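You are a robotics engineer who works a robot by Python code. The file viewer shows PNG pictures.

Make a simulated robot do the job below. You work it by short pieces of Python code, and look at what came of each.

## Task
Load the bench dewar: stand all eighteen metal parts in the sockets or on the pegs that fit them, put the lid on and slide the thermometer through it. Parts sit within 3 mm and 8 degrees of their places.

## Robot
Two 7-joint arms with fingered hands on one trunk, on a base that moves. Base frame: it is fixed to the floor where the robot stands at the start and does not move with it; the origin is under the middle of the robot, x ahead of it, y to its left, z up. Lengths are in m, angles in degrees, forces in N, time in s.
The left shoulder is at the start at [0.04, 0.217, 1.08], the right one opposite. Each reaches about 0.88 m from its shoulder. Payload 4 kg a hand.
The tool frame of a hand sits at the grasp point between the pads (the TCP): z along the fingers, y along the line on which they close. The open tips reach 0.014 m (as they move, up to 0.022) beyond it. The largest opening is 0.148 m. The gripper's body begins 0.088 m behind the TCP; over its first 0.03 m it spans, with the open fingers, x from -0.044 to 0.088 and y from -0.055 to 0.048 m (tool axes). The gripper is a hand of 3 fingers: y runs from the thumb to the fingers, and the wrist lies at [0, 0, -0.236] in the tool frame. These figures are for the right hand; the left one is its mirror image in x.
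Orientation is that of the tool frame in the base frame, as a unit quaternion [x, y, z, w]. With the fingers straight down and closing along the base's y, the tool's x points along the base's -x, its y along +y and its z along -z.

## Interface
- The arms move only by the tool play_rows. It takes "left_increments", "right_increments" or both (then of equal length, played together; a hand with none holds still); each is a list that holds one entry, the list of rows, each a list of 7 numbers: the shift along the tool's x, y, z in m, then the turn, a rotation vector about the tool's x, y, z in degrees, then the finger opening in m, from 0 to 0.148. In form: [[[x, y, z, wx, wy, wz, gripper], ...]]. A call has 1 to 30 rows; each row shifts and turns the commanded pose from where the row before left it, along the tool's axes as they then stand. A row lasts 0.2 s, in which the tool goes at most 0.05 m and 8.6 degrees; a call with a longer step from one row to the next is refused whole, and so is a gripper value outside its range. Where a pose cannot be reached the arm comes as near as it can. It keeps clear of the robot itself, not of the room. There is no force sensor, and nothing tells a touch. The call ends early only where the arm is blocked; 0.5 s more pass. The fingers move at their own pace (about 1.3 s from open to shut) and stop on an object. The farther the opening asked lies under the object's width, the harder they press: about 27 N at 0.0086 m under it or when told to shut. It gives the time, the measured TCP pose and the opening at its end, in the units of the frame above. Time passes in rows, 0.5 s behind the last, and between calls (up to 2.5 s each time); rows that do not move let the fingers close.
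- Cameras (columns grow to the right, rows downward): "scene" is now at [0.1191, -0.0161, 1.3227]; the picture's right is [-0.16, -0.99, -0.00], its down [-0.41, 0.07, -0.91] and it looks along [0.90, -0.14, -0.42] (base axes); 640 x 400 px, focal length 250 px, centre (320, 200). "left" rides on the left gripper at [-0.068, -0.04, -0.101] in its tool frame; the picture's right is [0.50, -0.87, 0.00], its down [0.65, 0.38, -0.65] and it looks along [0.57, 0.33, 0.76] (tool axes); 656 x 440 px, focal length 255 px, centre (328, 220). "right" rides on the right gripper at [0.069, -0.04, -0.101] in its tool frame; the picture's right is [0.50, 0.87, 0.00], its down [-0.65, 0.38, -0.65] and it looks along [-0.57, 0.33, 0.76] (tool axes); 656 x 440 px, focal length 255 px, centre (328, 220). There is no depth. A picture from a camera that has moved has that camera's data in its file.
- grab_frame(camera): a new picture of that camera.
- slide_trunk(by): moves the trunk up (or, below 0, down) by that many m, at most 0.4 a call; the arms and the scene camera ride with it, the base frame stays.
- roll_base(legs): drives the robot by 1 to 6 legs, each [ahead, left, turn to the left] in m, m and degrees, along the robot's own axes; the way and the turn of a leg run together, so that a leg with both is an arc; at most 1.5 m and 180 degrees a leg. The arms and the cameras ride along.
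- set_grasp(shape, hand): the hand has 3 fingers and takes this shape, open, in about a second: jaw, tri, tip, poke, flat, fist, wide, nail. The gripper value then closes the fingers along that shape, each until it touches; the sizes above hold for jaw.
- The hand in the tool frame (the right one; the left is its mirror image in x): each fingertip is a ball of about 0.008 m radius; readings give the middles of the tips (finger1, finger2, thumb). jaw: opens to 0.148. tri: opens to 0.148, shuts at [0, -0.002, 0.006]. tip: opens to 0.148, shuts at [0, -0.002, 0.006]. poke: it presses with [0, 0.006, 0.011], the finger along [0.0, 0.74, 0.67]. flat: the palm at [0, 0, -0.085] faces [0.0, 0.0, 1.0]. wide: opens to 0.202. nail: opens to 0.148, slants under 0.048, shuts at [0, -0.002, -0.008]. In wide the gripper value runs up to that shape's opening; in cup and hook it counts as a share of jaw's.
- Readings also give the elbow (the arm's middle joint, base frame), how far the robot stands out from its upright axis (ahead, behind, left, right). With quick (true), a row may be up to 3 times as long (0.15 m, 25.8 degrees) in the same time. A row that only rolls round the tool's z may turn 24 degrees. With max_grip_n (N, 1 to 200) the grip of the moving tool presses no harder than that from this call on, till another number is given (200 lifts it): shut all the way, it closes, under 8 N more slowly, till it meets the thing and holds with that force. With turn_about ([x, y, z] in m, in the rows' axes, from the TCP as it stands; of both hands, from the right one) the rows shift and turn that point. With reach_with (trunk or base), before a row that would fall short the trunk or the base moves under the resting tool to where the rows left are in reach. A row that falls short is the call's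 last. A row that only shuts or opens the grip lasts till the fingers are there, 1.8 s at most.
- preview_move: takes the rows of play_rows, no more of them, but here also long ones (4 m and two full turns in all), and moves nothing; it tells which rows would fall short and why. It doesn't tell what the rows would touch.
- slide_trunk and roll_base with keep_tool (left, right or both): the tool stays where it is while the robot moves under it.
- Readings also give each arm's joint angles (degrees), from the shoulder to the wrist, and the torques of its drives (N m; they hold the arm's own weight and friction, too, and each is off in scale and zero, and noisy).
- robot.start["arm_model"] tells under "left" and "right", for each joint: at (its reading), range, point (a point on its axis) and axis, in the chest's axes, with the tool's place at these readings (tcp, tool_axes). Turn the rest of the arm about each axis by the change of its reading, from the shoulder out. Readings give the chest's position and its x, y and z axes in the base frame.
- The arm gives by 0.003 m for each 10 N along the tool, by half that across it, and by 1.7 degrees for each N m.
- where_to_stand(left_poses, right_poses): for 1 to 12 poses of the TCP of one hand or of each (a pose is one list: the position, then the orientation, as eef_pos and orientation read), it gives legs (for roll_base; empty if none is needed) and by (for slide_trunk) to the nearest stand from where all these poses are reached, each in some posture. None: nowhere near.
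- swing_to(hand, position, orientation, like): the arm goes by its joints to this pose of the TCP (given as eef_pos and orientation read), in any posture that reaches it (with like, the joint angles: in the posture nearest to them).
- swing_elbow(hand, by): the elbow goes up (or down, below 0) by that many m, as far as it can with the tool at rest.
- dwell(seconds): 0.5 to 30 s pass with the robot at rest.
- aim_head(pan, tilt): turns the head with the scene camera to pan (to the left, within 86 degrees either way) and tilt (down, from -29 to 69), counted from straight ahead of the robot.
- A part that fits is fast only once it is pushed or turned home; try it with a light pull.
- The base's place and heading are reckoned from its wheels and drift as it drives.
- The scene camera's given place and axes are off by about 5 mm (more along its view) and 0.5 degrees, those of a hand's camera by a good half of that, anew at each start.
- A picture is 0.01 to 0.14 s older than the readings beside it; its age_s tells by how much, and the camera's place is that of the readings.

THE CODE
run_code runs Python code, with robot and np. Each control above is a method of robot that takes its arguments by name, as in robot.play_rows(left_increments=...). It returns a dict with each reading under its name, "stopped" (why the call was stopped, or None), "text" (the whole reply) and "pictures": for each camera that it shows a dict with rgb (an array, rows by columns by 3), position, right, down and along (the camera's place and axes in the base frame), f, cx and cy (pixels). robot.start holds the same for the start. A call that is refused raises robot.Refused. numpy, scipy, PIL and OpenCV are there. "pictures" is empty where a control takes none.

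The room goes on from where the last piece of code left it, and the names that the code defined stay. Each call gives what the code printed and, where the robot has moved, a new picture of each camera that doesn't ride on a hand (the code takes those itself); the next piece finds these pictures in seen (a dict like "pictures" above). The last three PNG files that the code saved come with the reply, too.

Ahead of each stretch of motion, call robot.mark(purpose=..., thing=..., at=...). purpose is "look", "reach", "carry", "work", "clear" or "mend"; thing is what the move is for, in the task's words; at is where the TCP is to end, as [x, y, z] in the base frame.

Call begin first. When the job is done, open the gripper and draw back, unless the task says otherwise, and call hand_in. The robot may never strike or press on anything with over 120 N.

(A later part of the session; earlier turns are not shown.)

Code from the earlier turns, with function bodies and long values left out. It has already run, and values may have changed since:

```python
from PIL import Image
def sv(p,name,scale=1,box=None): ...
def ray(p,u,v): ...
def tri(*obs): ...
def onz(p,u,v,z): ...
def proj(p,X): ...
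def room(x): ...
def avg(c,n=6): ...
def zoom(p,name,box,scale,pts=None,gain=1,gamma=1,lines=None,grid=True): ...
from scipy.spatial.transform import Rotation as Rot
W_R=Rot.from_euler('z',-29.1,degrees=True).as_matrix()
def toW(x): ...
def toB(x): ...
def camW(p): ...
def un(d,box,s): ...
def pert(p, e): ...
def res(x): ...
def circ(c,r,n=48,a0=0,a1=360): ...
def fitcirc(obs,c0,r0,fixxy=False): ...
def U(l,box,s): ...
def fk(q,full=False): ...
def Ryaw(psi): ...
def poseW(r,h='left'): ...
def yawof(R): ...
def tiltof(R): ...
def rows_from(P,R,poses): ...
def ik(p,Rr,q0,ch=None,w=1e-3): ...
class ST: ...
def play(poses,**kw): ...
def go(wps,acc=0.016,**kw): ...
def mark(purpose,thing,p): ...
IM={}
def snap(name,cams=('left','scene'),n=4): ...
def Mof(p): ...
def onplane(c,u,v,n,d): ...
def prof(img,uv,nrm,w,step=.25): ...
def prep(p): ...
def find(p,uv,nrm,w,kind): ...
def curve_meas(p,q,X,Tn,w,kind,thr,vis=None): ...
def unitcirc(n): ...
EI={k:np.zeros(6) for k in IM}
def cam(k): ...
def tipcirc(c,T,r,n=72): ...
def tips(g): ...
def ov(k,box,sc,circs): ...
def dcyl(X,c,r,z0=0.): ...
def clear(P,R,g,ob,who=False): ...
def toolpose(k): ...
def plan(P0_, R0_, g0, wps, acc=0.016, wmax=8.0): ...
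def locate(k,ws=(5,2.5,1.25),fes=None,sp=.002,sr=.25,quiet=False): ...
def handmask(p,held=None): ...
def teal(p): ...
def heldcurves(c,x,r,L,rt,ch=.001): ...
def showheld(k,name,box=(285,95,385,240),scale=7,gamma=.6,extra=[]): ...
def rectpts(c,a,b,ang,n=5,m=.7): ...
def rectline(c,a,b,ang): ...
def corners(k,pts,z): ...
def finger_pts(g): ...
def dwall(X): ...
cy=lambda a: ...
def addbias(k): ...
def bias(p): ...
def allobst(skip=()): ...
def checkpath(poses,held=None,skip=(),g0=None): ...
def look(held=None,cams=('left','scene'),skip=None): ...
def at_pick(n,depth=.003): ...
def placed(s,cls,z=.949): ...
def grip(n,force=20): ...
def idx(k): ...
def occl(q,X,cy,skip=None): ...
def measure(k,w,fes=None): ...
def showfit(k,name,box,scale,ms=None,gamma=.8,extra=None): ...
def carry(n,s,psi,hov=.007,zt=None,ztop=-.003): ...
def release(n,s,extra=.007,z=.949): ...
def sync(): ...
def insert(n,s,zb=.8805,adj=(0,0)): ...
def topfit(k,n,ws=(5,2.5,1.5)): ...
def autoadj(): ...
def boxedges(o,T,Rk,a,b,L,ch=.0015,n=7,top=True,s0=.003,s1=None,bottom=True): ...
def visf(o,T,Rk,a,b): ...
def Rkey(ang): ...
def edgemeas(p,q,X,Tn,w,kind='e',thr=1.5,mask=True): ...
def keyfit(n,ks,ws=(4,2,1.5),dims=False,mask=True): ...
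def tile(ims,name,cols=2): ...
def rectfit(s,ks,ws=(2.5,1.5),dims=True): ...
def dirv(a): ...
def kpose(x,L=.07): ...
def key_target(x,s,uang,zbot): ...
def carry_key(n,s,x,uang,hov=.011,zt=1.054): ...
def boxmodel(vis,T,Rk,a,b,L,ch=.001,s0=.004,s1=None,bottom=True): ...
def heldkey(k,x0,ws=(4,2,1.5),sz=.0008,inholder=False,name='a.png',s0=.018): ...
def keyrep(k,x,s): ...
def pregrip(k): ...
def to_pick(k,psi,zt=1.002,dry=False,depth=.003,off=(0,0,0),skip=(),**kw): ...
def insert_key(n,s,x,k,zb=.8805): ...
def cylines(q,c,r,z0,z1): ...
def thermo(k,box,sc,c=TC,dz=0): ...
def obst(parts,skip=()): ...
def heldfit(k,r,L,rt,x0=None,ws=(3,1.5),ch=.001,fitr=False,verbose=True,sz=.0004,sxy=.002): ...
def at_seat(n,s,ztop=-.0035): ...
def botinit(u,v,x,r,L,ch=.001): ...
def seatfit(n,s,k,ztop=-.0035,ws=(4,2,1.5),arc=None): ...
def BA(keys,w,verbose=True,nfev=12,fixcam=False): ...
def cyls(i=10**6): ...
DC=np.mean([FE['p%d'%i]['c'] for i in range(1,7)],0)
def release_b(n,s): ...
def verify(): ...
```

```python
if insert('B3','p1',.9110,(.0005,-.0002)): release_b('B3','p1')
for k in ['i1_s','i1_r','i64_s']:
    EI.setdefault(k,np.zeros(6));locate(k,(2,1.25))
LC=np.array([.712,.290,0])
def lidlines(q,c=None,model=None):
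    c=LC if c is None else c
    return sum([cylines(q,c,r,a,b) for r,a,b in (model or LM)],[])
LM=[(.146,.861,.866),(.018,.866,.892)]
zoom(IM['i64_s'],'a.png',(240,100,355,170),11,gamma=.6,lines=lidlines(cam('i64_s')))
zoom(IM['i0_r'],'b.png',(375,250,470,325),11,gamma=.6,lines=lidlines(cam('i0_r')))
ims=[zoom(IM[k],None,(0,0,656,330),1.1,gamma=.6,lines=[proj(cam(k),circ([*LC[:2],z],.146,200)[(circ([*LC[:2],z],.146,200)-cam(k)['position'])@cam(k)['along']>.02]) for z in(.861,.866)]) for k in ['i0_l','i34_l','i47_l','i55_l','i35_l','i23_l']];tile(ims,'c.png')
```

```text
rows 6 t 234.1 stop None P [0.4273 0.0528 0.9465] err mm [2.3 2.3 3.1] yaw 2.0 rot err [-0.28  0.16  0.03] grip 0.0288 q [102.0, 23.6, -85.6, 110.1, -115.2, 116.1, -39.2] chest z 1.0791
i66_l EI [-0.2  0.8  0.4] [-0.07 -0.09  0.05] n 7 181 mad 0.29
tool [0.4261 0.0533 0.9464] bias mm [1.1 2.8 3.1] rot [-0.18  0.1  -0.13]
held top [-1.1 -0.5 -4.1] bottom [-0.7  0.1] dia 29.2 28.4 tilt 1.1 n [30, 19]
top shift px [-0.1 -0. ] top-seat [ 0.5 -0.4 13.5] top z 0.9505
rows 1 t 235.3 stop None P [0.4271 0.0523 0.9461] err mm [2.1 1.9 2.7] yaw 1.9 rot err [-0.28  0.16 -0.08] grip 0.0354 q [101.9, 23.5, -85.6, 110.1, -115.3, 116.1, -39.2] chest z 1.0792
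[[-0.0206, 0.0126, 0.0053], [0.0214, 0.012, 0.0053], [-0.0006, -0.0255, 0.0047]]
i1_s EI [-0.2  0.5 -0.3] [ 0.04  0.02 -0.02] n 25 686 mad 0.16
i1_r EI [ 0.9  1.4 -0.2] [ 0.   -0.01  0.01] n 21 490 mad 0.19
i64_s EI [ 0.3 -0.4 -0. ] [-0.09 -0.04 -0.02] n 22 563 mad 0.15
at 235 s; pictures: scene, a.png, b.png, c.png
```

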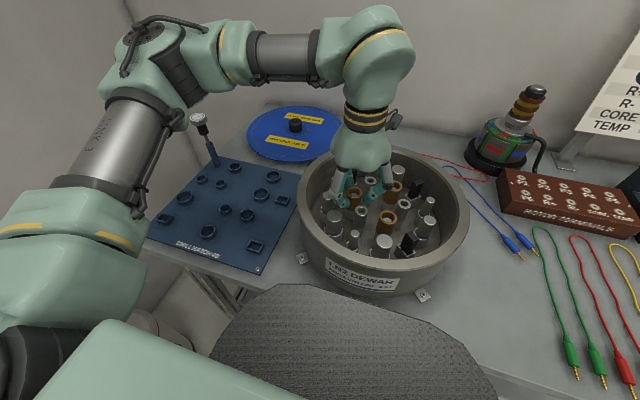

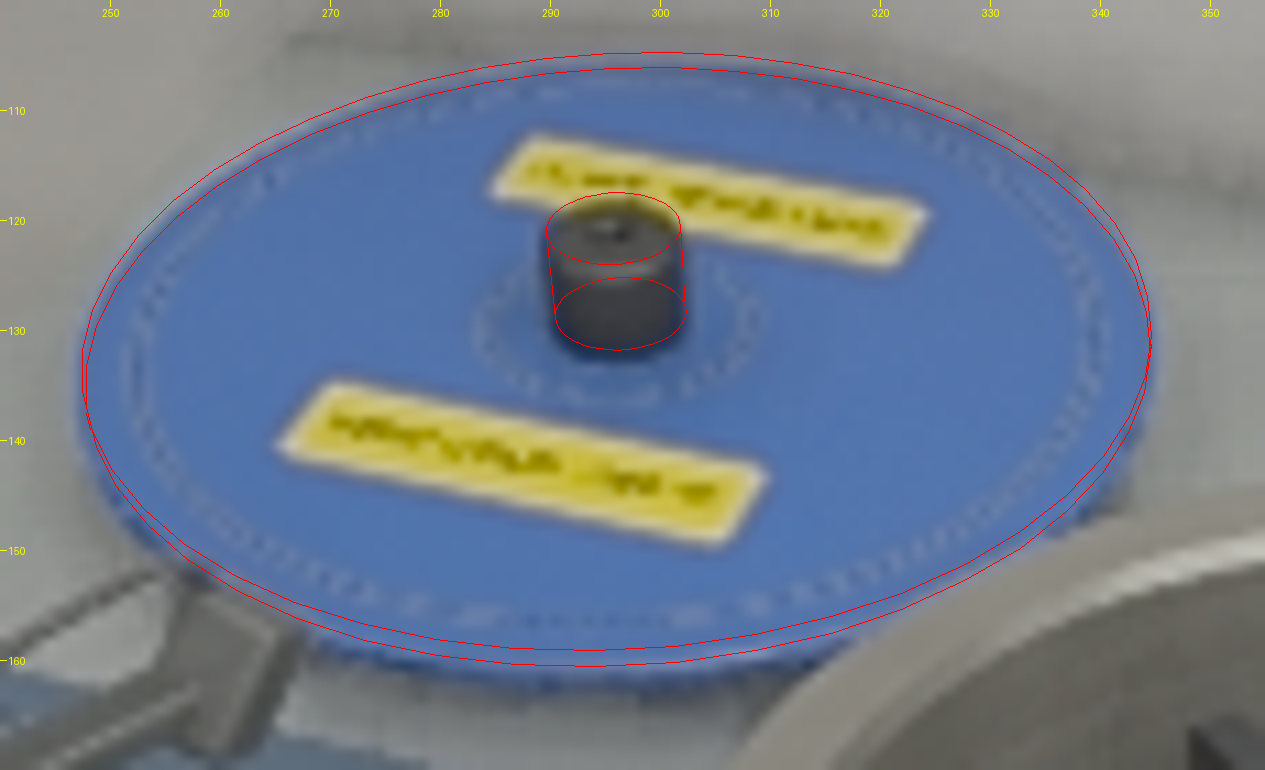

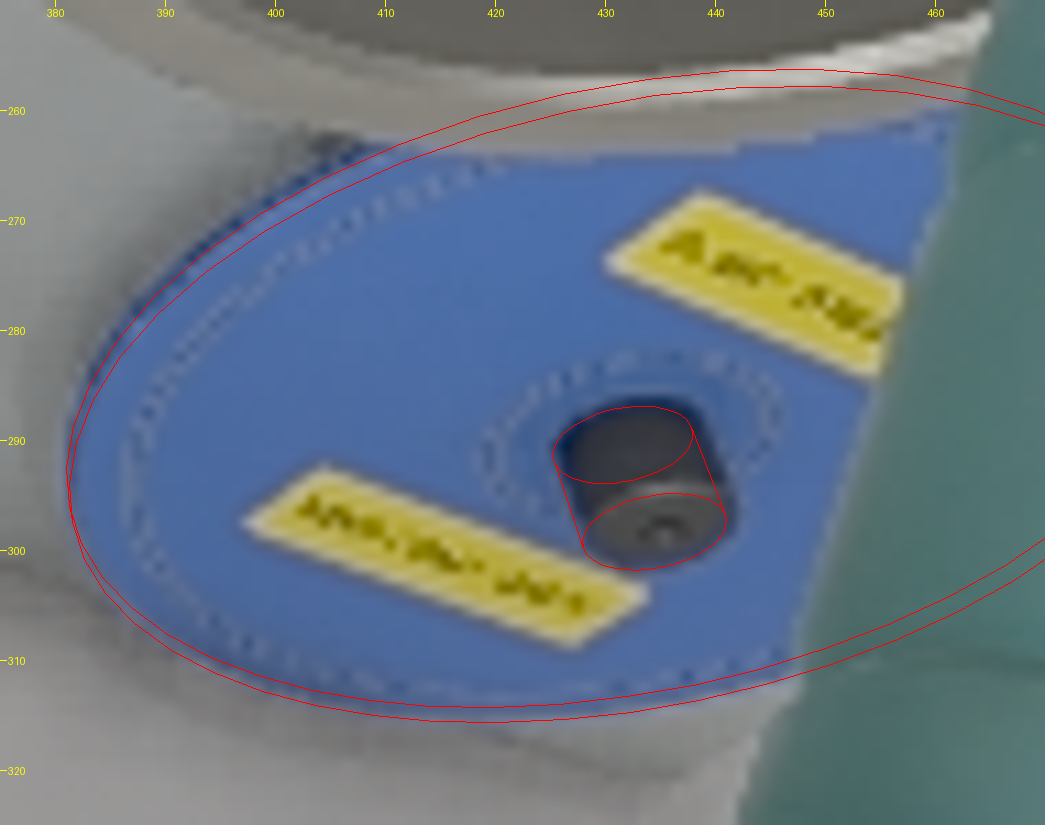

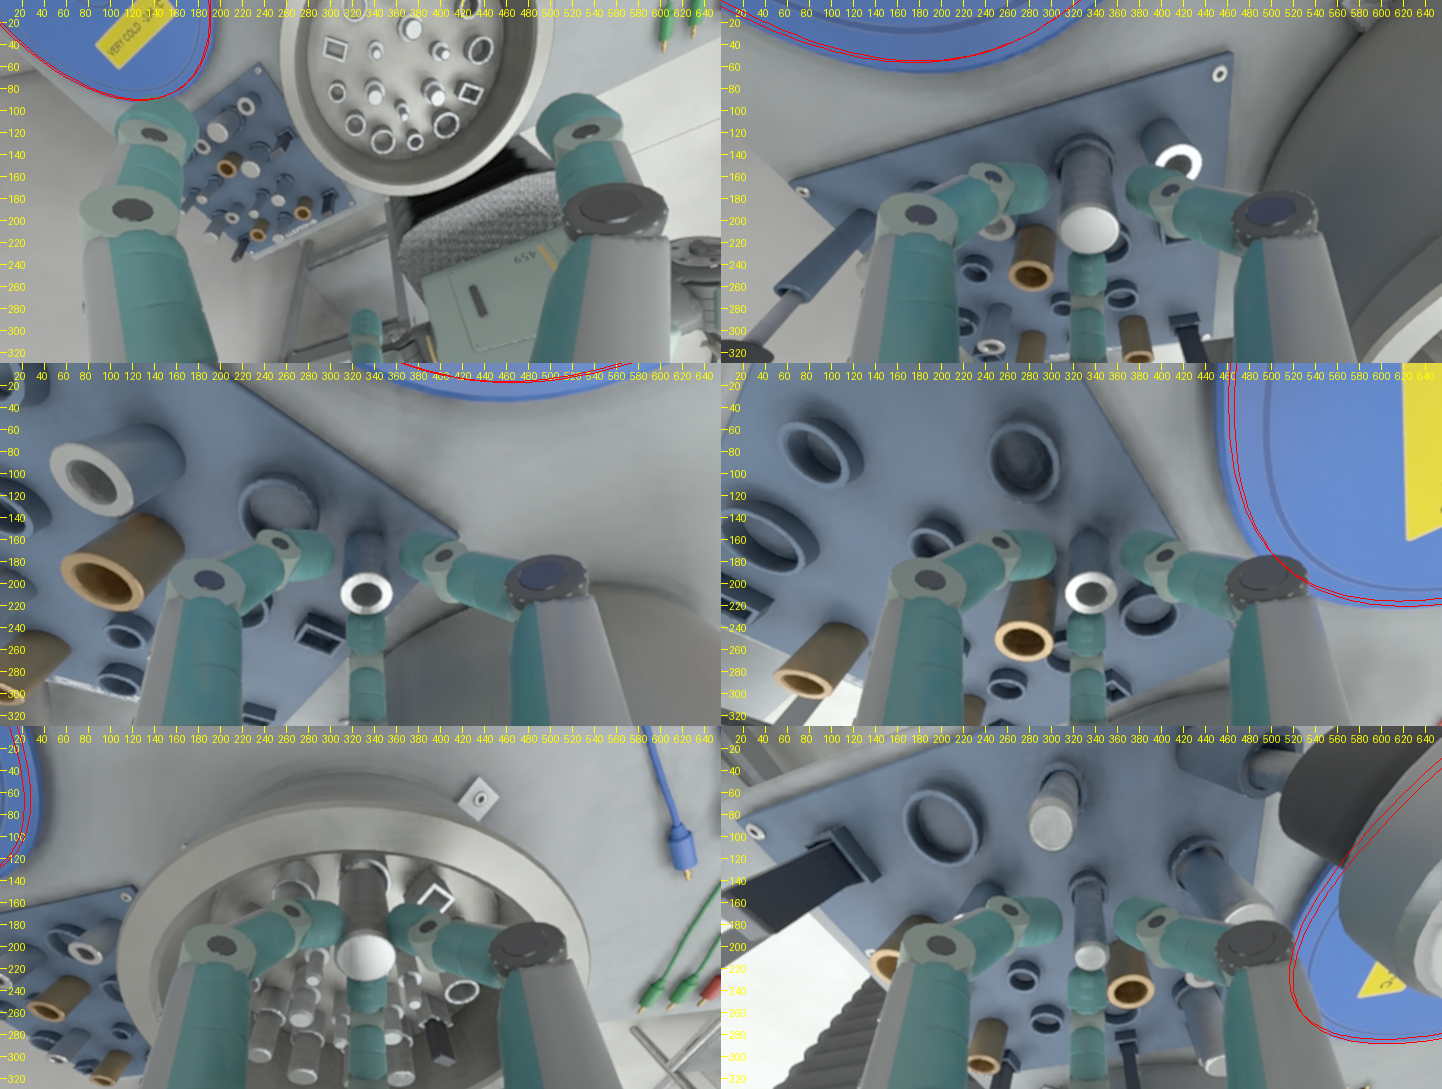

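```python
import inspect
print(ST.P, ST.g, yawof(ST.R), tiltof(ST.R))
print(list(IM.keys()))
print(list(EI.keys()))
```

```text
[0.425  0.0504 0.9434] 0.036000000000000004 2.0 [0. 0.]
['i0_s', 'i0_l', 'i0_r', 'i1_l', 'i1_s', 'i1_r', 'i2_l', 'i2_s', 'i3_l', 'i4_l', 'i4_s', 'i5_l', 'i5_s', 'i5_r', 'i6_l', 'i6_s', 'i7_l', 'i7_s', 'i11_l', 'i11_s', 'i12_l', 'i12_s', 'i13_l', 'i13_s', 'i14_l', 'i14_s', 'i15_l', 'i15_s', 'i16_l', 'i16_s', 'i17_l', 'i17_s', 'i18_l', 'i18_s', 'i19_l', 'i19_s', 'i20_l', 'i20_s', 'i21_l', 'i21_s', 'i22_l', 'i22_s', 'i23_l', 'i23_s', 'i24_l', 'i24_s', 'i25_l', 'i25_s', 'i26_l', 'i26_s', 'i27_l', 'i27_s', 'i28_l', 'i28_s', 'i29_l', 'i29_s', 'i30_l', 'i30_s', 'i31_l', 'i31_s', 'i32_l', 'i32_s', 'i33_l', 'i33_s', 'i34_l', 'i34_s', 'i35_l', 'i35_s', 'i36_l', 'i36_s', 'i37_l', 'i37_s', 'i38_l', 'i38_s', 'i39_l', 'i39_s', 'i40_l', 'i40_s', 'i41_l', 'i41_s', 'i42_l', 'i42_s', 'i43_l', 'i43_s', 'i44_l', 'i44_s', 'i45_l', 'i45_s', 'i46_l', 'i46_s', 'i47_l', 'i47_s', 'i48_l', 'i48_s', 'i49_l', 'i49_s', 'i50_l', 'i50_s', 'i51_l', 'i51_s', 'i51_r', 'i52_l', 'i52_s', 'i53_l', 'i53_s', 'i54_l', 'i54_s', 'i55_l', 'i55_s', 'i56_l', 'i56_s', 'i57_l', 'i57_s', 'i58_l', 'i58_s', 'i59_l', 'i59_s', 'i60_l', 'i60_s', 'i61_l', 'i61_s', 'i62_l', 'i62_s', 'i63_l', 'i63_s', 'i64_l', 'i64_s', 'i65_l', 'i65_s', 'i66_l', 'i66_s']
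['i0_s', 'i0_l', 'i0_r', 'i1_l', 'i1_s', 'i1_r', 'i2_l', 'i3_l', 'i4_l', 'i5_l', 'i6_l', 'i7_l', 'i11_l', 'i12_l', 'i13_l', 'i14_l', 'i15_l', 'i16_l', 'i17_l', 'i18_l', 'i19_l', 'i20_l', 'i21_l', 'i22_l', 'i23_l', 'i24_l', 'i25_l', 'i26_l', 'i27_l', 'i28_l', 'i28_s', 'i29_l', 'i30_l', 'i31_l', 'i32_l', 'i33_l', 'i34_l', 'i35_l', 'i36_l', 'i37_l', 'i38_l', 'i39_l', 'i40_l', 'i41_l', 'i42_l', 'i43_l', 'i44_l', 'i45_l', 'i46_l', 'i43_s', 'i47_l', 'i48_l', 'i49_l', 'i50_l', 'i51_l', 'i51_s', 'i52_l', 'i53_l', 'i54_l', 'i54_s', 'i55_l', 'i56_l', 'i57_l', 'i57_s', 'i58_l', 'i59_l', 'i60_l', 'i60_s', 'i61_l', 'i62_l', 'i63_l', 'i63_s', 'i64_l', 'i65_l', 'i66_l', 'i64_s']
at 235 s; pictures: none, as the robot has not moved
```

```python
snap('i67',('scene','right','left'),4)
for k in ['i67_s','i67_r','i67_l']:
    EI[k]=np.zeros(6)
Image.fromarray(np.asarray(IM['i67_s']['rgb']).astype('uint8')).resize((1280,800),Image.BICUBIC).save('a.png')
Image.fromarray(np.asarray(IM['i67_r']['rgb']).astype('uint8')).resize((1312,880),Image.BICUBIC).save('b.png')
Image.fromarray(np.asarray(IM['i67_l']['rgb']).astype('uint8')).resize((1312,880),Image.BICUBIC).save('c.png')
print(LC,LM)
```

```text
[0.712 0.29  0.   ] [(0.146, 0.861, 0.866), (0.018, 0.866, 0.892)]
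at 235 s; pictures: a.png, b.png, c.png
```

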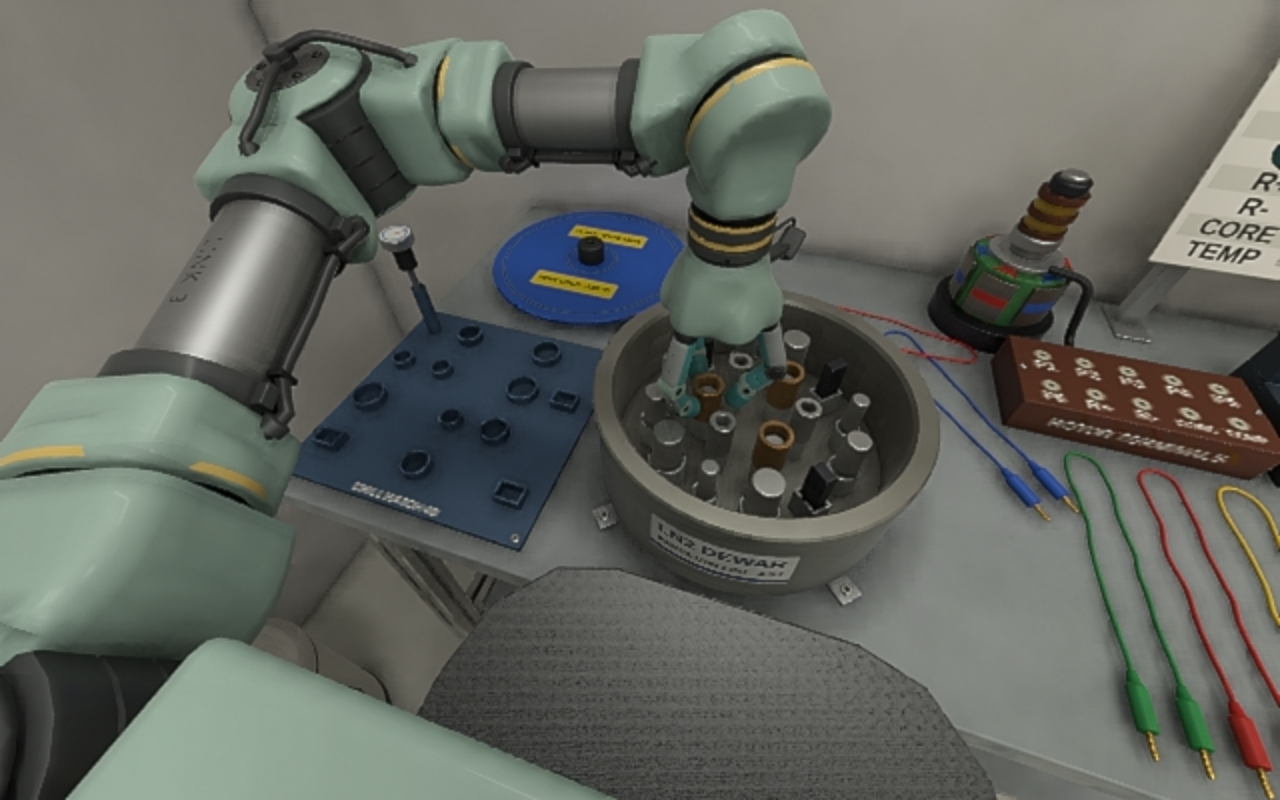

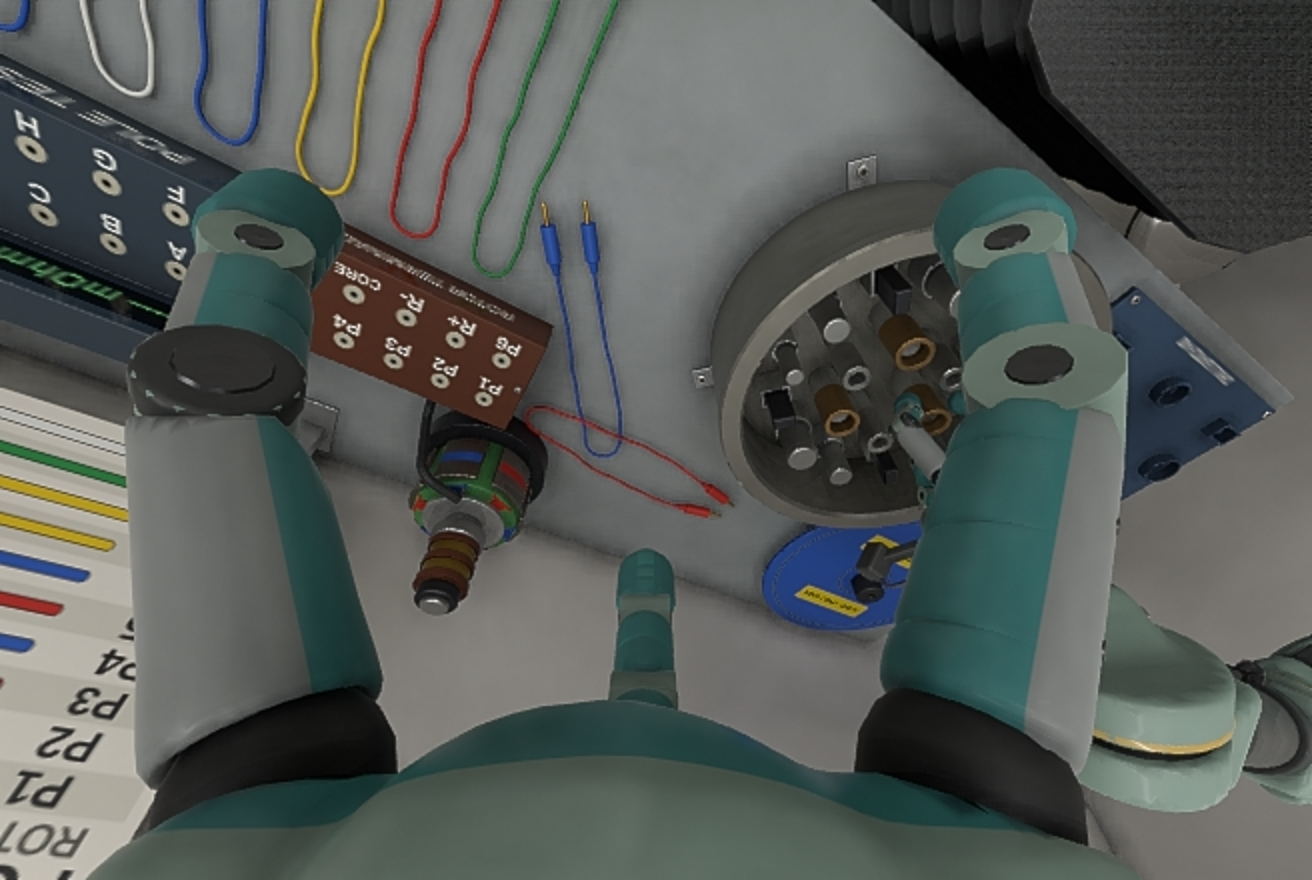

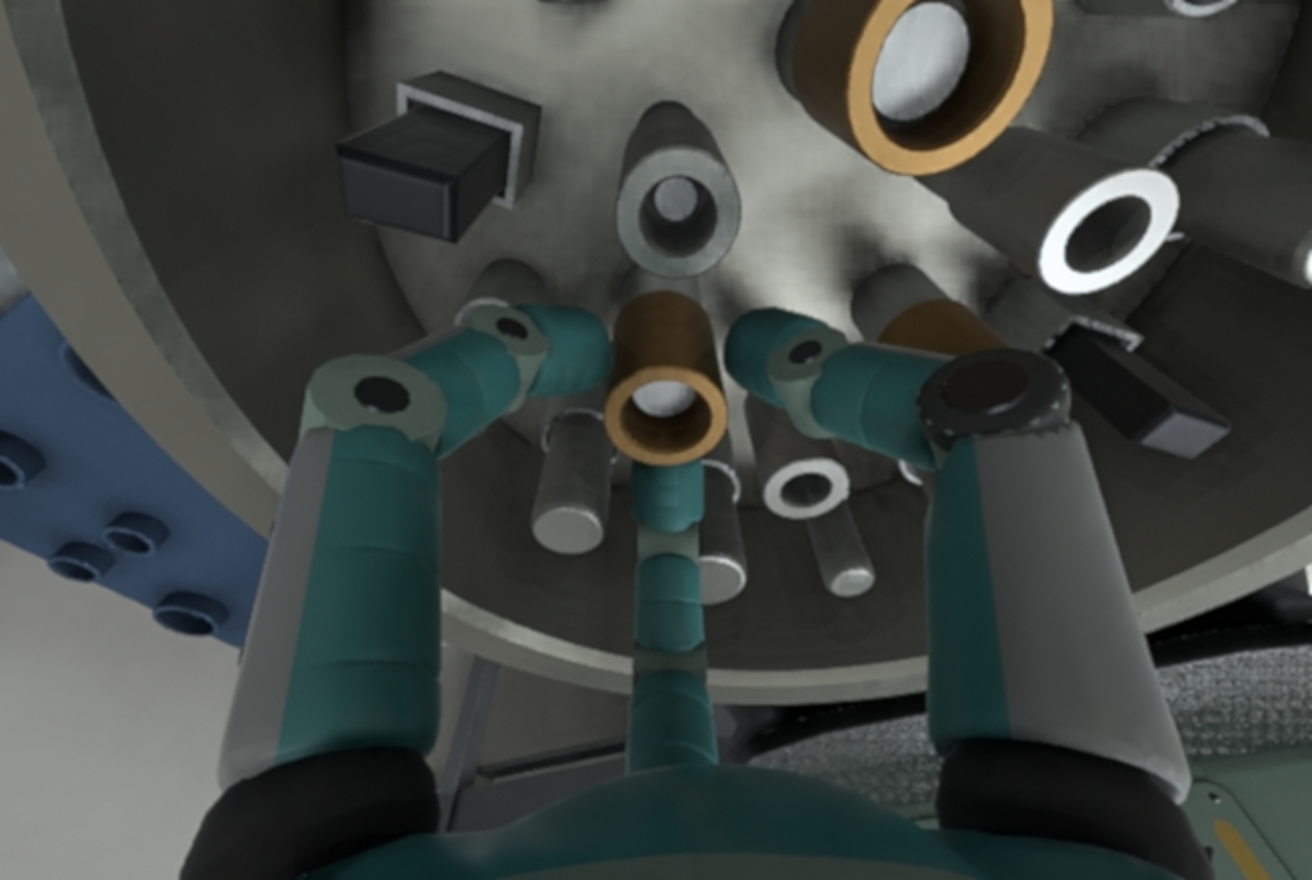

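```python
IM['i67_s']['ms']=locate('i67_s')
ims=[]
keys=[]
for k in IM:
    if k in EI and k[-1] in 'lr':
        q=cam(k);X=np.array([LC[0],LC[1],0.89]);uv=proj(q,X);d=(X-q['position'])@q['along']
        if d>0 and 20<uv[0]<636 and 20<uv[1]<420:
            m=teal(IM[k]);a=np.asarray(IM[k]['rgb'],float)
            ring=proj(q,circ([LC[0],LC[1],0.863],0.13,60));ok=(ring[:,0]>0)&(ring[:,0]<655)&(ring[:,1]>0)&(ring[:,1]<439)
            px=a[ring[ok,1].astype(int),ring[ok,0].astype(int)];blue=(px[:,2]>1.6*px[:,0])&(px[:,2]>1.25*px[:,1])
            print(k,uv.round(0),'dist %.3f'%np.linalg.norm(X-q['position']),'campos',q['position'].round(3),'blue',blue.sum(),'knob px',a[int(uv[1]),int(uv[0])].round())
```

```text
i67_s EI [ 0.4 -0.6  0.2] [-0.08 -0.04  0.05] n 18 417 mad 0.16
i0_r [434. 298.] dist 0.819 campos [ 0.305 -0.298  1.29 ] blue 35 knob px [22. 22. 22.]
i1_r [434. 298.] dist 0.819 campos [ 0.305 -0.296  1.29 ] blue 35 knob px [26. 25. 26.]
i67_r [435. 298.] dist 0.819 campos [ 0.306 -0.298  1.29 ] blue 34 knob px [24. 24. 24.]
at 235 s; pictures: none, as the robot has not moved
```

```python
LM=[(0.150,0.858,0.863),(0.019,0.863,0.890)];LC=np.array([0.711,0.289,0])
ims=[]
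for k,hw,hh in [('i67_s',62,42),('i64_s',62,42),('i1_r',62,42),('i0_s',62,42)]:
    q=cam(k);c=proj(q,np.array([LC[0],LC[1],0.87]));box=(int(c[0]-hw),int(c[1]-hh),int(c[0]+hw),int(c[1]+hh))
    ims.append(zoom(IM[k],None,box,6,gamma=.7,lines=lidlines(q)))
tile(ims,'a.png')
ims=[]
for k in ['i0_l','i34_l','i47_l','i55_l','i35_l','i1_l']:
    q=cam(k);print(k,proj(q,np.array([LC[0],LC[1],0.87])),q['position'])
    ims.append(zoom(IM[k],None,(0,0,656,440),1,gamma=.7,lines=lidlines(q)))
tile(ims,'b.png')
```

```text
i0_l [ 67.3085 -33.5961] [0.5161 0.0239 1.3229]
i34_l [ -236.5255 -1184.2433] [0.5719 0.2486 1.0226]
code56:4: RuntimeWarning: invalid value encountered in arccos
  a=np.arctan2(*(q['position']-c)[1::-1]);D=np.hypot(*(q['position']-c)[:2]);b=np.arccos(r/D)
i47_l [  7515.9321 -24492.8571] [0.5634 0.2619 0.9922]
i55_l [1021.5145 -160.703 ] [0.5365 0.3825 0.9933]
i35_l [-360.5134 -133.8921] [ 0.5923 -0.0302  1.0806]
i1_l [-10765.099  -33598.7467] [0.4394 0.2518 1.0901]
at 235 s; pictures: a.png, b.png
```

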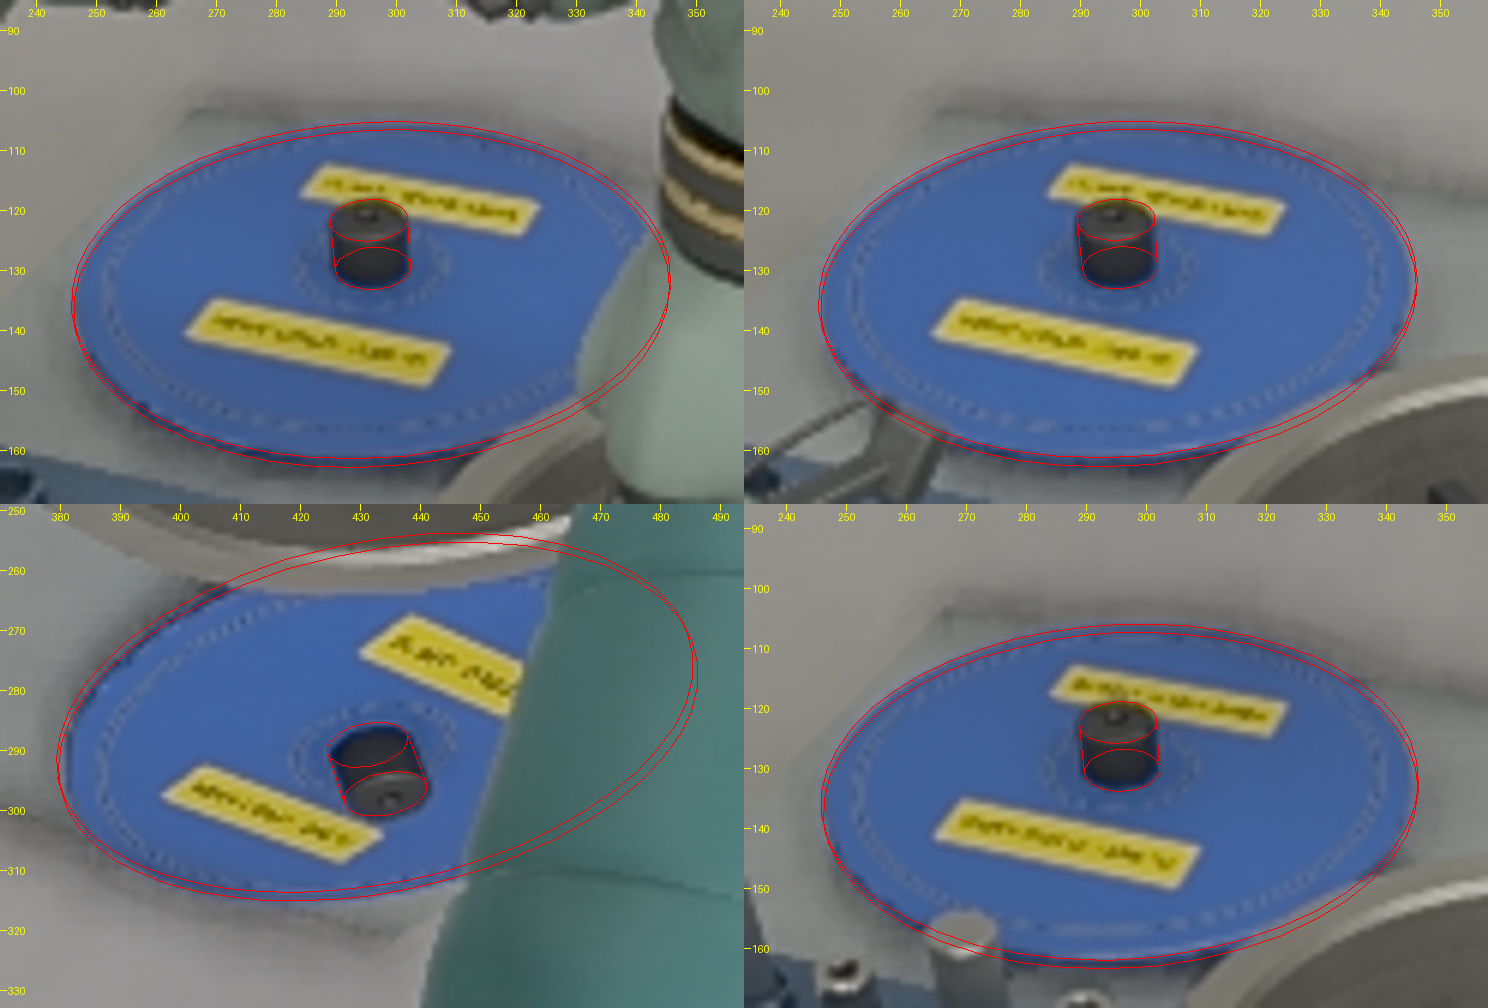

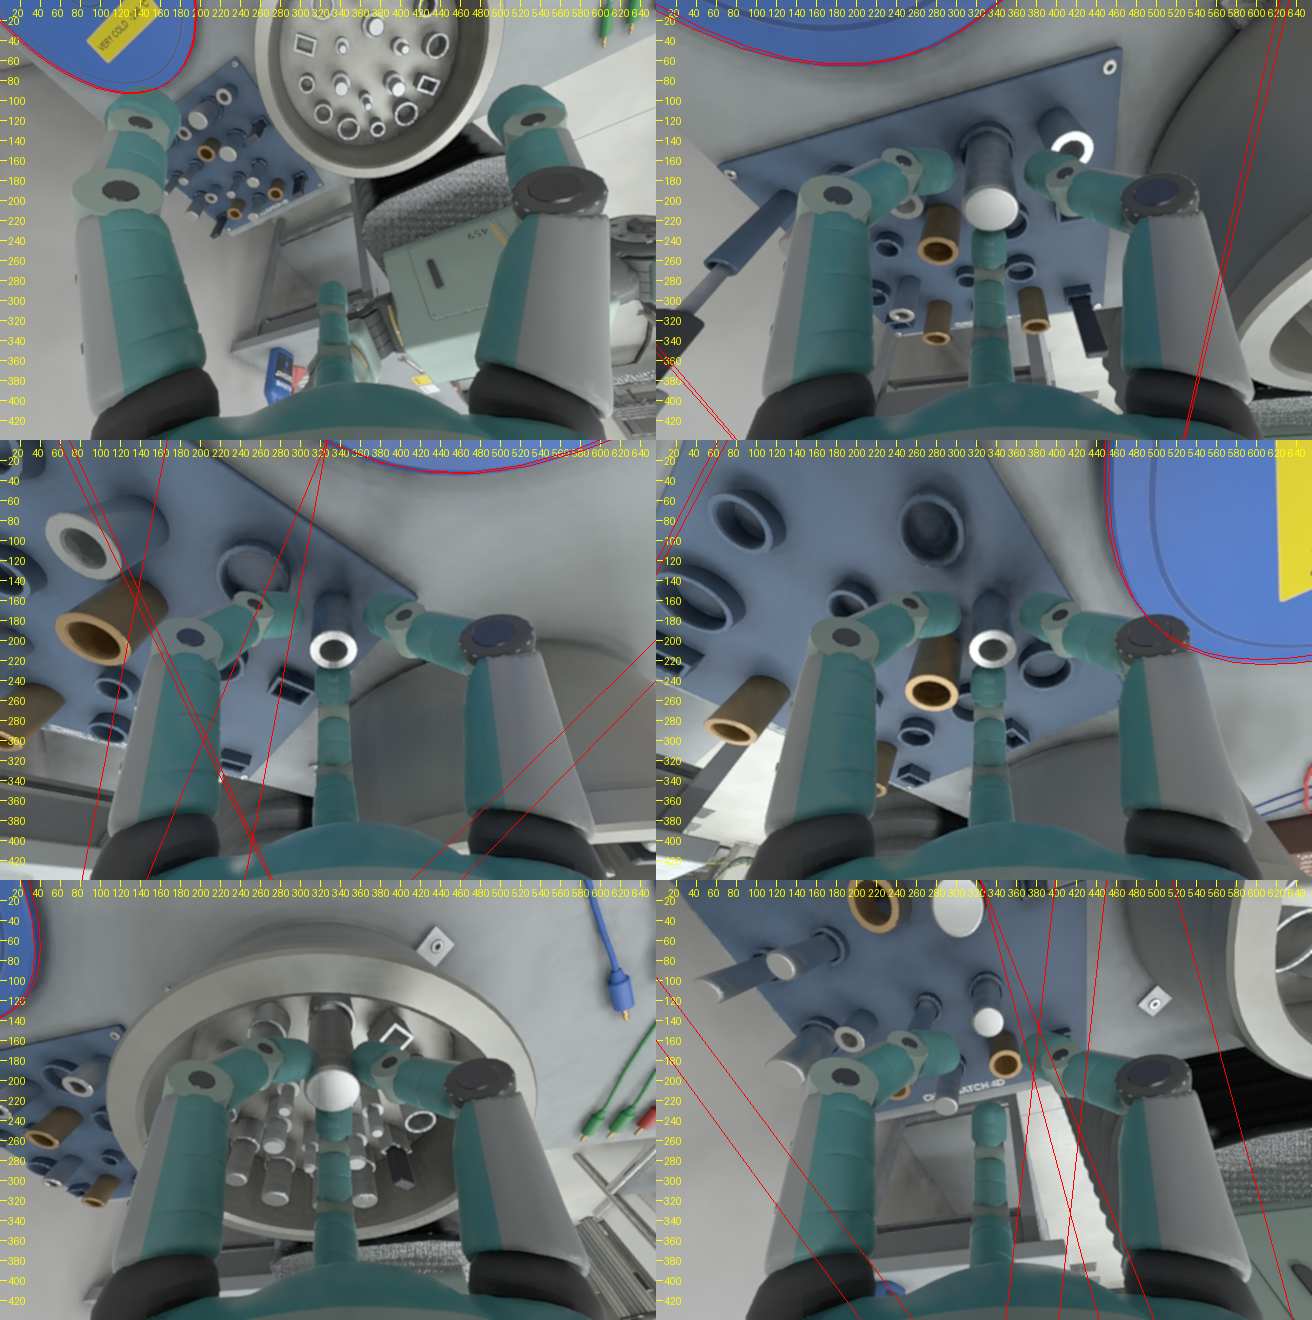

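```python
def poseB(p,R): return [*map(float,toB(p)),*map(float,Rot.from_matrix(W_R@R).as_quat())]
ps=[poseB([0.711,0.289,0.876],Ryaw(0)),poseB([0.711,0.289,0.92],Ryaw(0)),poseB([0.66,0.24,1.02],Ryaw(0)),poseB([DC[0],DC[1],1.02],Ryaw(0)),poseB([.4975,.427,.97],Ryaw(20)),poseB([.4975,.427,1.07],Ryaw(20)),poseB([DC[0],DC[1],1.13],Ryaw(10))]
r=robot.where_to_stand(left_poses=ps);print(r['text'])
print(ST.last['text'])
# trunk outline from two views
qs=cam('i67_s');qr=cam('i67_r')
S=np.array([(422,722),(450,660),(495,610),(570,568),(640,570),(860,645),(925,685),(965,740),(992,795)])/2
Rr=np.array([(1032,5),(1030,55),(1050,95),(1140,205),(1230,252),(1310,235)])/2
for z in (0.8,0.85,0.9,0.95,1.0,1.05):
    print(z,'S',[tuple(onz(qs,u,v,z)[:2].round(3)) for u,v in S]);print('   R',[tuple(onz(qr,u,v,z)[:2].round(3)) for u,v in Rr])
```

```text
legs: [[0.0, 0.075, 0.0], [0.0, 0.0, -60.0]]
by: 0.0
clock: 235.3
left_eef_pos: [0.9098, -0.4225, 0.9461]
left_orientation: [0.235, 0.972, -0.002, -0.002]
left_grip_width: 0.0354
left_shape: jaw
left_fingertips: [[-0.0206, 0.0126, 0.0053], [0.0214, 0.012, 0.0053], [-0.0006, -0.0255, 0.0047]]
left_joint angles: [101.9, 23.5, -85.6, 110.1, -115.3, 116.1, -39.2]
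left_joint torques: [12.47, 0.49, 5.22, -1.17, -0.03, -0.01, -0.09]
left_elbow: [1.006, -0.1559, 1.1537]
right_eef_pos: [0.7123, -0.6716, 1.1883]
right_orientation: [0.252, 0.968, 0.002, 0.0]
right_grip_width: 0.1479
right_shape: jaw
right_fingertips: [[0.0711, 0.0417, 0.0064], [-0.0713, 0.0404, 0.0053], [-0.0007, -0.0819, 0.0065]]
right_joint angles: [-13.1, 146.6, 38.9, 96.0, -72.5, 115.3, 87.2]
right_joint torques: [12.24, 7.85, 2.58, -4.97, -0.04, -0.03, -0.03]
right_elbow: [0.4302, -0.6815, 1.3794]
left joints allow a turn about the tool's z of: [130.0, -240.0]
trunk travel left (down, up): [-0.25, 0.256]
robot x, y, heading: [0.5112, -0.2605, -29.1]
stands out: [0.52, 0.276, 0.393, 0.484]
chest position: [0.514, -0.2698, 1.0792]
chest axes: [[0.8731, -0.4876, -0.0039], [0.4876, 0.8731, 0.0006], [0.0031, -0.0024, 1.0]]
head pan, tilt: [18.1, 48.0]
0.8 S [(np.float64(0.119), np.float64(0.211)), (np.float64(0.167), np.float64(0.215)), (np.float64(0.218), np.float64(0.198)), (np.float64(0.278), np.float64(0.147)), (np.float64(0.297), np.float64(0.079)), (np.float64(0.292), np.float64(-0.132)), (np.float64(0.276), np.float64(-0.186)), (np.float64(0.244), np.float64(-0.215)), (np.float64(0.212), np.float64(-0.231))]
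   R [(np.float64(0.171), np.float64(-0.053)), (np.float64(0.191), np.float64(-0.028)), (np.float64(0.199), np.float64(0.01)), (np.float64(0.209), np.float64(0.161)), (np.float64(0.189), np.float64(0.282)), (np.float64(0.143), np.float64(0.33))]
0.85 S [(np.float64(0.117), np.float64(0.191)), (np.float64(0.16), np.float64(0.194)), (np.float64(0.206), np.float64(0.179)), (np.float64(0.26), np.float64(0.133)), (np.float64(0.277), np.float64(0.072)), (np.float64(0.273), np.float64(-0.117)), (np.float64(0.258), np.float64(-0.166)), (np.float64(0.229), np.float64(-0.192)), (np.float64(0.201), np.float64(-0.206))]
   R [(np.float64(0.185), np.float64(-0.078)), (np.float64(0.202), np.float64(-0.055)), (np.float64(0.21), np.float64(-0.021)), (np.float64(0.219), np.float64(0.114)), (np.float64(0.201), np.float64(0.223)), (np.float64(0.16), np.float64(0.266))]
0.9 S [(np.float64(0.115), np.float64(0.17)), (np.float64(0.154), np.float64(0.173)), (np.float64(0.194), np.float64(0.16)), (np.float64(0.242), np.float64(0.119)), (np.float64(0.257), np.float64(0.065)), (np.float64(0.253), np.float64(-0.102)), (np.float64(0.24), np.float64(-0.145)), (np.float64(0.215), np.float64(-0.168)), (np.float64(0.189), np.float64(-0.181))]
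   R [(np.float64(0.199), np.float64(-0.103)), (np.float64(0.214), np.float64(-0.083)), (np.float64(0.221), np.float64(-0.053)), (np.float64(0.229), np.float64(0.067)), (np.float64(0.213), np.float64(0.164)), (np.float64(0.176), np.float64(0.202))]
0.95 S [(np.float64(0.114), np.float64(0.15)), (np.float64(0.147), np.float64(0.153)), (np.float64(0.182), np.float64(0.141)), (np.float64(0.224), np.float64(0.105)), (np.float64(0.237), np.float64(0.059)), (np.float64(0.234), np.float64(-0.087)), (np.float64(0.222), np.float64(-0.125)), (np.float64(0.2), np.float64(-0.145)), (np.float64(0.178), np.float64(-0.156))]
   R [(np.float64(0.213), np.float64(-0.128)), (np.float64(0.226), np.float64(-0.111)), (np.float64(0.231), np.float64(-0.084)), (np.float64(0.239), np.float64(0.02)), (np.float64(0.225), np.float64(0.105)), (np.float64(0.193), np.float64(0.138))]
1.0 S [(np.float64(0.112), np.float64(0.13)), (np.float64(0.14), np.float64(0.132)), (np.float64(0.17), np.float64(0.122)), (np.float64(0.206), np.float64(0.092)), (np.float64(0.217), np.float64(0.052)), (np.float64(0.214), np.float64(-0.072)), (np.float64(0.205), np.float64(-0.104)), (np.float64(0.186), np.float64(-0.121)), (np.float64(0.167), np.float64(-0.131))]
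   R [(np.float64(0.226), np.float64(-0.153)), (np.float64(0.238), np.float64(-0.138)), (np.float64(0.242), np.float64(-0.116)), (np.float64(0.249), np.float64(-0.027)), (np.float64(0.237), np.float64(0.045)), (np.float64(0.21), np.float64(0.074))]
1.05 S [(np.float64(0.11), np.float64(0.109)), (np.float64(0.134), np.float64(0.111)), (np.float64(0.159), np.float64(0.103)), (np.float64(0.188), np.float64(0.078)), (np.float64(0.197), np.float64(0.045)), (np.float64(0.195), np.float64(-0.058)), (np.float64(0.187), np.float64(-0.084)), (np.float64(0.171), np.float64(-0.098)), (np.float64(0.156), np.float64(-0.106))]
   R [(np.float64(0.24), np.float64(-0.178)), (np.float64(0.249), np.float64(-0.166)), (np.float64(0.253), np.float64(-0.147)), (np.float64(0.258), np.float64(-0.073)), (np.float64(0.249), np.float64(-0.014)), (np.float64(0.226), np.float64(0.01))]
at 235 s; pictures: scene
```

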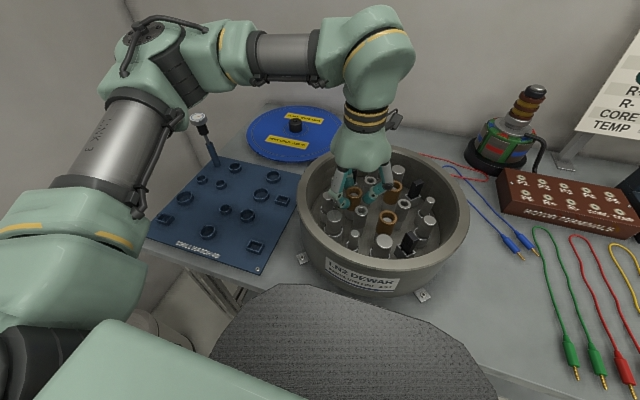

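```python
out=np.array([(0.147,0.153),(0.182,0.141),(0.224,0.105),(0.237,0.059),(0.234,-0.087),(0.222,-0.125),(0.2,-0.145),(0.178,-0.156)])
ims=[]
def safe(q,X):
    X=np.array(X,float);ok=(X-q['position'])@q['along']>0.03;return proj(q,X[ok])
for k in ['i0_l','i67_r','i34_l','i1_l']:
    q=cam(k)
    L=[(safe(q,[[x,y,0.945] for x,y in out]),'red'),(safe(q,[[x,y,0.85] for x,y in out]),'cyan'),(safe(q,[[0.255,y,0.85] for y in np.linspace(-.4,.4,20)]),'yellow')]
    ims.append(zoom(IM[k],None,(300,0,656,300) if k!='i34_l' else (300,140,656,440),2,gamma=.55,lines=[l for l in L if len(l[0])>1]))
tile(ims,'a.png')
SH=np.array([0.042,0.211,1.08])
def Rtilt(psi,tilt,az):
    # fingers lean toward azimuth az by tilt
    ax=np.array([np.sin(np.radians(az)),-np.cos(np.radians(az)),0]);return Rot.from_rotvec(ax*np.radians(tilt)).as_matrix()@Ryaw(psi)
for t in (6,8,10,12):
    R=Rtilt(0,t,7);poses=[(np.array([.425,.05,1.01]),ST.R,.036),(np.array([.55,.2,1.01]),R,.06),(np.array([.69,.285,.94]),R,.06),(np.array([.711,.289,.876]),R,.06)]
    r=robot.preview_move(left_increments=[rows_from(ST.P,ST.R,poses)]);print(t,R[:,2],r['text'])
```

```text
6 [ 0.1037  0.0127 -0.9945] left hand would fall short: row 4 (row 4: the arm is stretched; short by 0.012 m and 0.0 degrees; no clear posture reaches the last pose from here; it does with the base 0.1 m ahead and 0.0 to the left; it does with the tool turned by [-7.0, -13.0, 0.0] degrees about the base axes; with reach_with the robot looks for a place from which the rows are in reach)
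left fingertips at the last pose, as now bent (base frame): [[1.3, -0.352, 0.875], [1.263, -0.332, 0.869], [1.264, -0.374, 0.872]]
8 [ 0.1381  0.017  -0.9903] every row is in reach
left fingertips at the last pose, as now bent (base frame): [[1.3, -0.352, 0.876], [1.264, -0.332, 0.869], [1.264, -0.374, 0.872]]
10 [ 0.1724  0.0212 -0.9848] every row is in reach
left fingertips at the last pose, as now bent (base frame): [[1.3, -0.352, 0.876], [1.264, -0.332, 0.868], [1.264, -0.374, 0.872]]
12 [ 0.2064  0.0253 -0.9781] every row is in reach
left fingertips at the last pose, as now bent (base frame): [[1.3, -0.352, 0.877], [1.264, -0.332, 0.868], [1.264, -0.374, 0.872]]
at 235 s; pictures: scene, a.png
```

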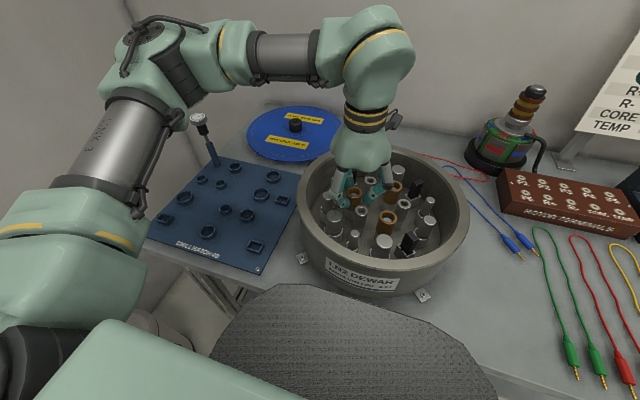

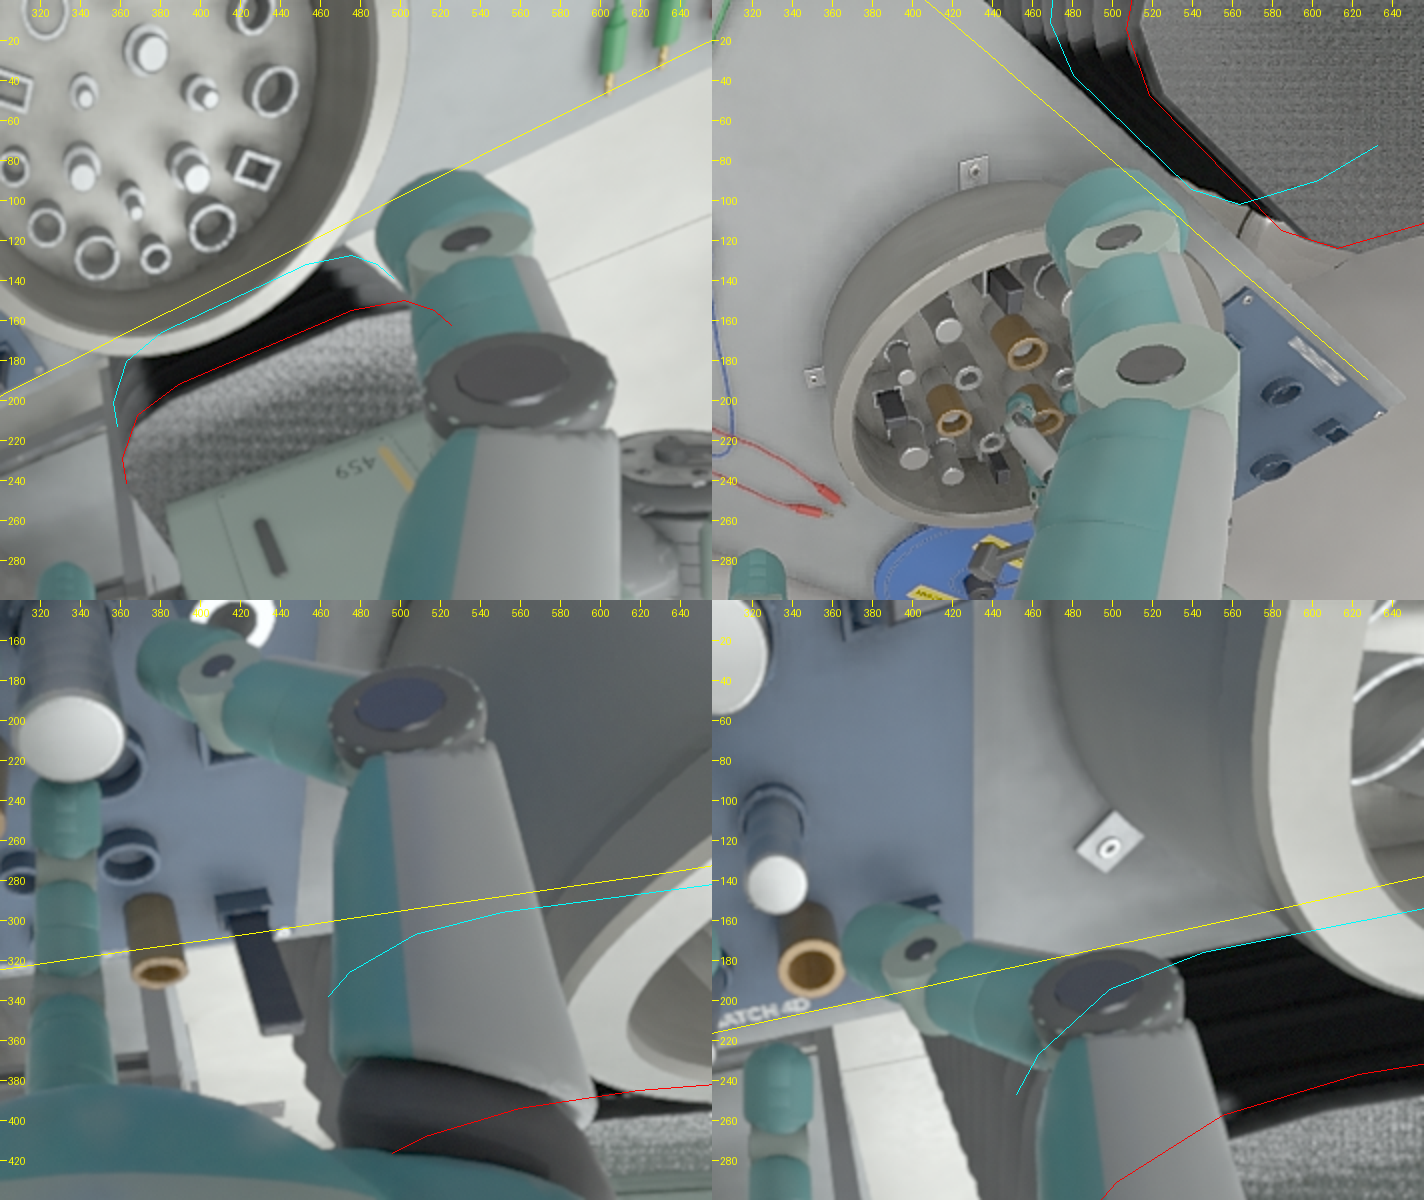

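```python
RL=Rtilt(37,11,7)
KN=np.array([0.711,0.289,0.877])   # middle of the tips on the knob
b=bias(KN);print('bias',b)
PG=KN-RL@np.array([0,0,0.005])-b
print(PG)
wps=[dict(p=[ST.P[0],ST.P[1],0.975],v=.02,b=.004),dict(p=[ST.P[0]+.004,ST.P[1]+.004,1.012],v=.03,b=.025),dict(p=[0.59,0.20,1.005],R=Rtilt(25,7,7),g=0.058,gat=.2,b=.07),dict(p=PG+[-.003,0,.062],R=RL,b=.03),dict(p=PG+[0,0,.016],v=.015)]
poses=plan(ST.P,ST.R,ST.g,wps);print(len(poses))
for p,R,g in poses: print(p.round(4),round(yawof(R),1),g, 'd %.3f'%np.linalg.norm(p-R[:,2]*.236-SH))
checkpath(poses)
print(robot.preview_move(left_increments=[rows_from(ST.P,ST.R,poses)])['text'])
```

```text
bias [0.     0.0034 0.0025]
[0.71   0.2855 0.8794]
17
[0.425  0.0504 0.9544] 2.0 0.036000000000000004 d 0.430
[0.425  0.0505 0.9734] 2.0 0.036000000000000004 d 0.435
[0.4277 0.0531 0.9976] 2.0 0.036000000000000004 d 0.444
[0.4434 0.0675 1.0114] 4.1 0.036000000000000004 d 0.456
[0.4722 0.0935 1.0101] 8.2 0.058 d 0.469
[0.5018 0.1203 1.0088] 12.4 0.058 d 0.485
[0.5314 0.147  1.0075] 16.6 0.058 d 0.503
[0.5611 0.1735 1.005 ] 21.0 0.058 d 0.522
[0.5912 0.1988 0.9981] 25.5 0.058 d 0.542
[0.6213 0.2225 0.987 ] 28.3 0.058 d 0.564
[0.6509 0.2445 0.9719] 31.2 0.058 d 0.586
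[0.6788 0.2649 0.9567] 34.1 0.058 d 0.608
[0.6963 0.2775 0.9447] 36.6 0.058 d 0.621
[0.7038 0.2826 0.9334] 37.0 0.058 d 0.626
[0.7079 0.2851 0.92  ] 37.0 0.058 d 0.629
[0.7093 0.2855 0.9058] 37.0 0.058 d 0.629
[0.71   0.2855 0.8954] 37.0 0.058 d 0.629
clear fingers [(2.0, 'inp1', 0), (29.7, 'wall', 7), (155.4, 'wall', 12)] 
every row is in reach
left fingertips at the last pose, as now bent (base frame): [[1.292, -0.34, 0.894], [1.252, -0.346, 0.886], [1.277, -0.38, 0.894]]
at 235 s; pictures: scene
```

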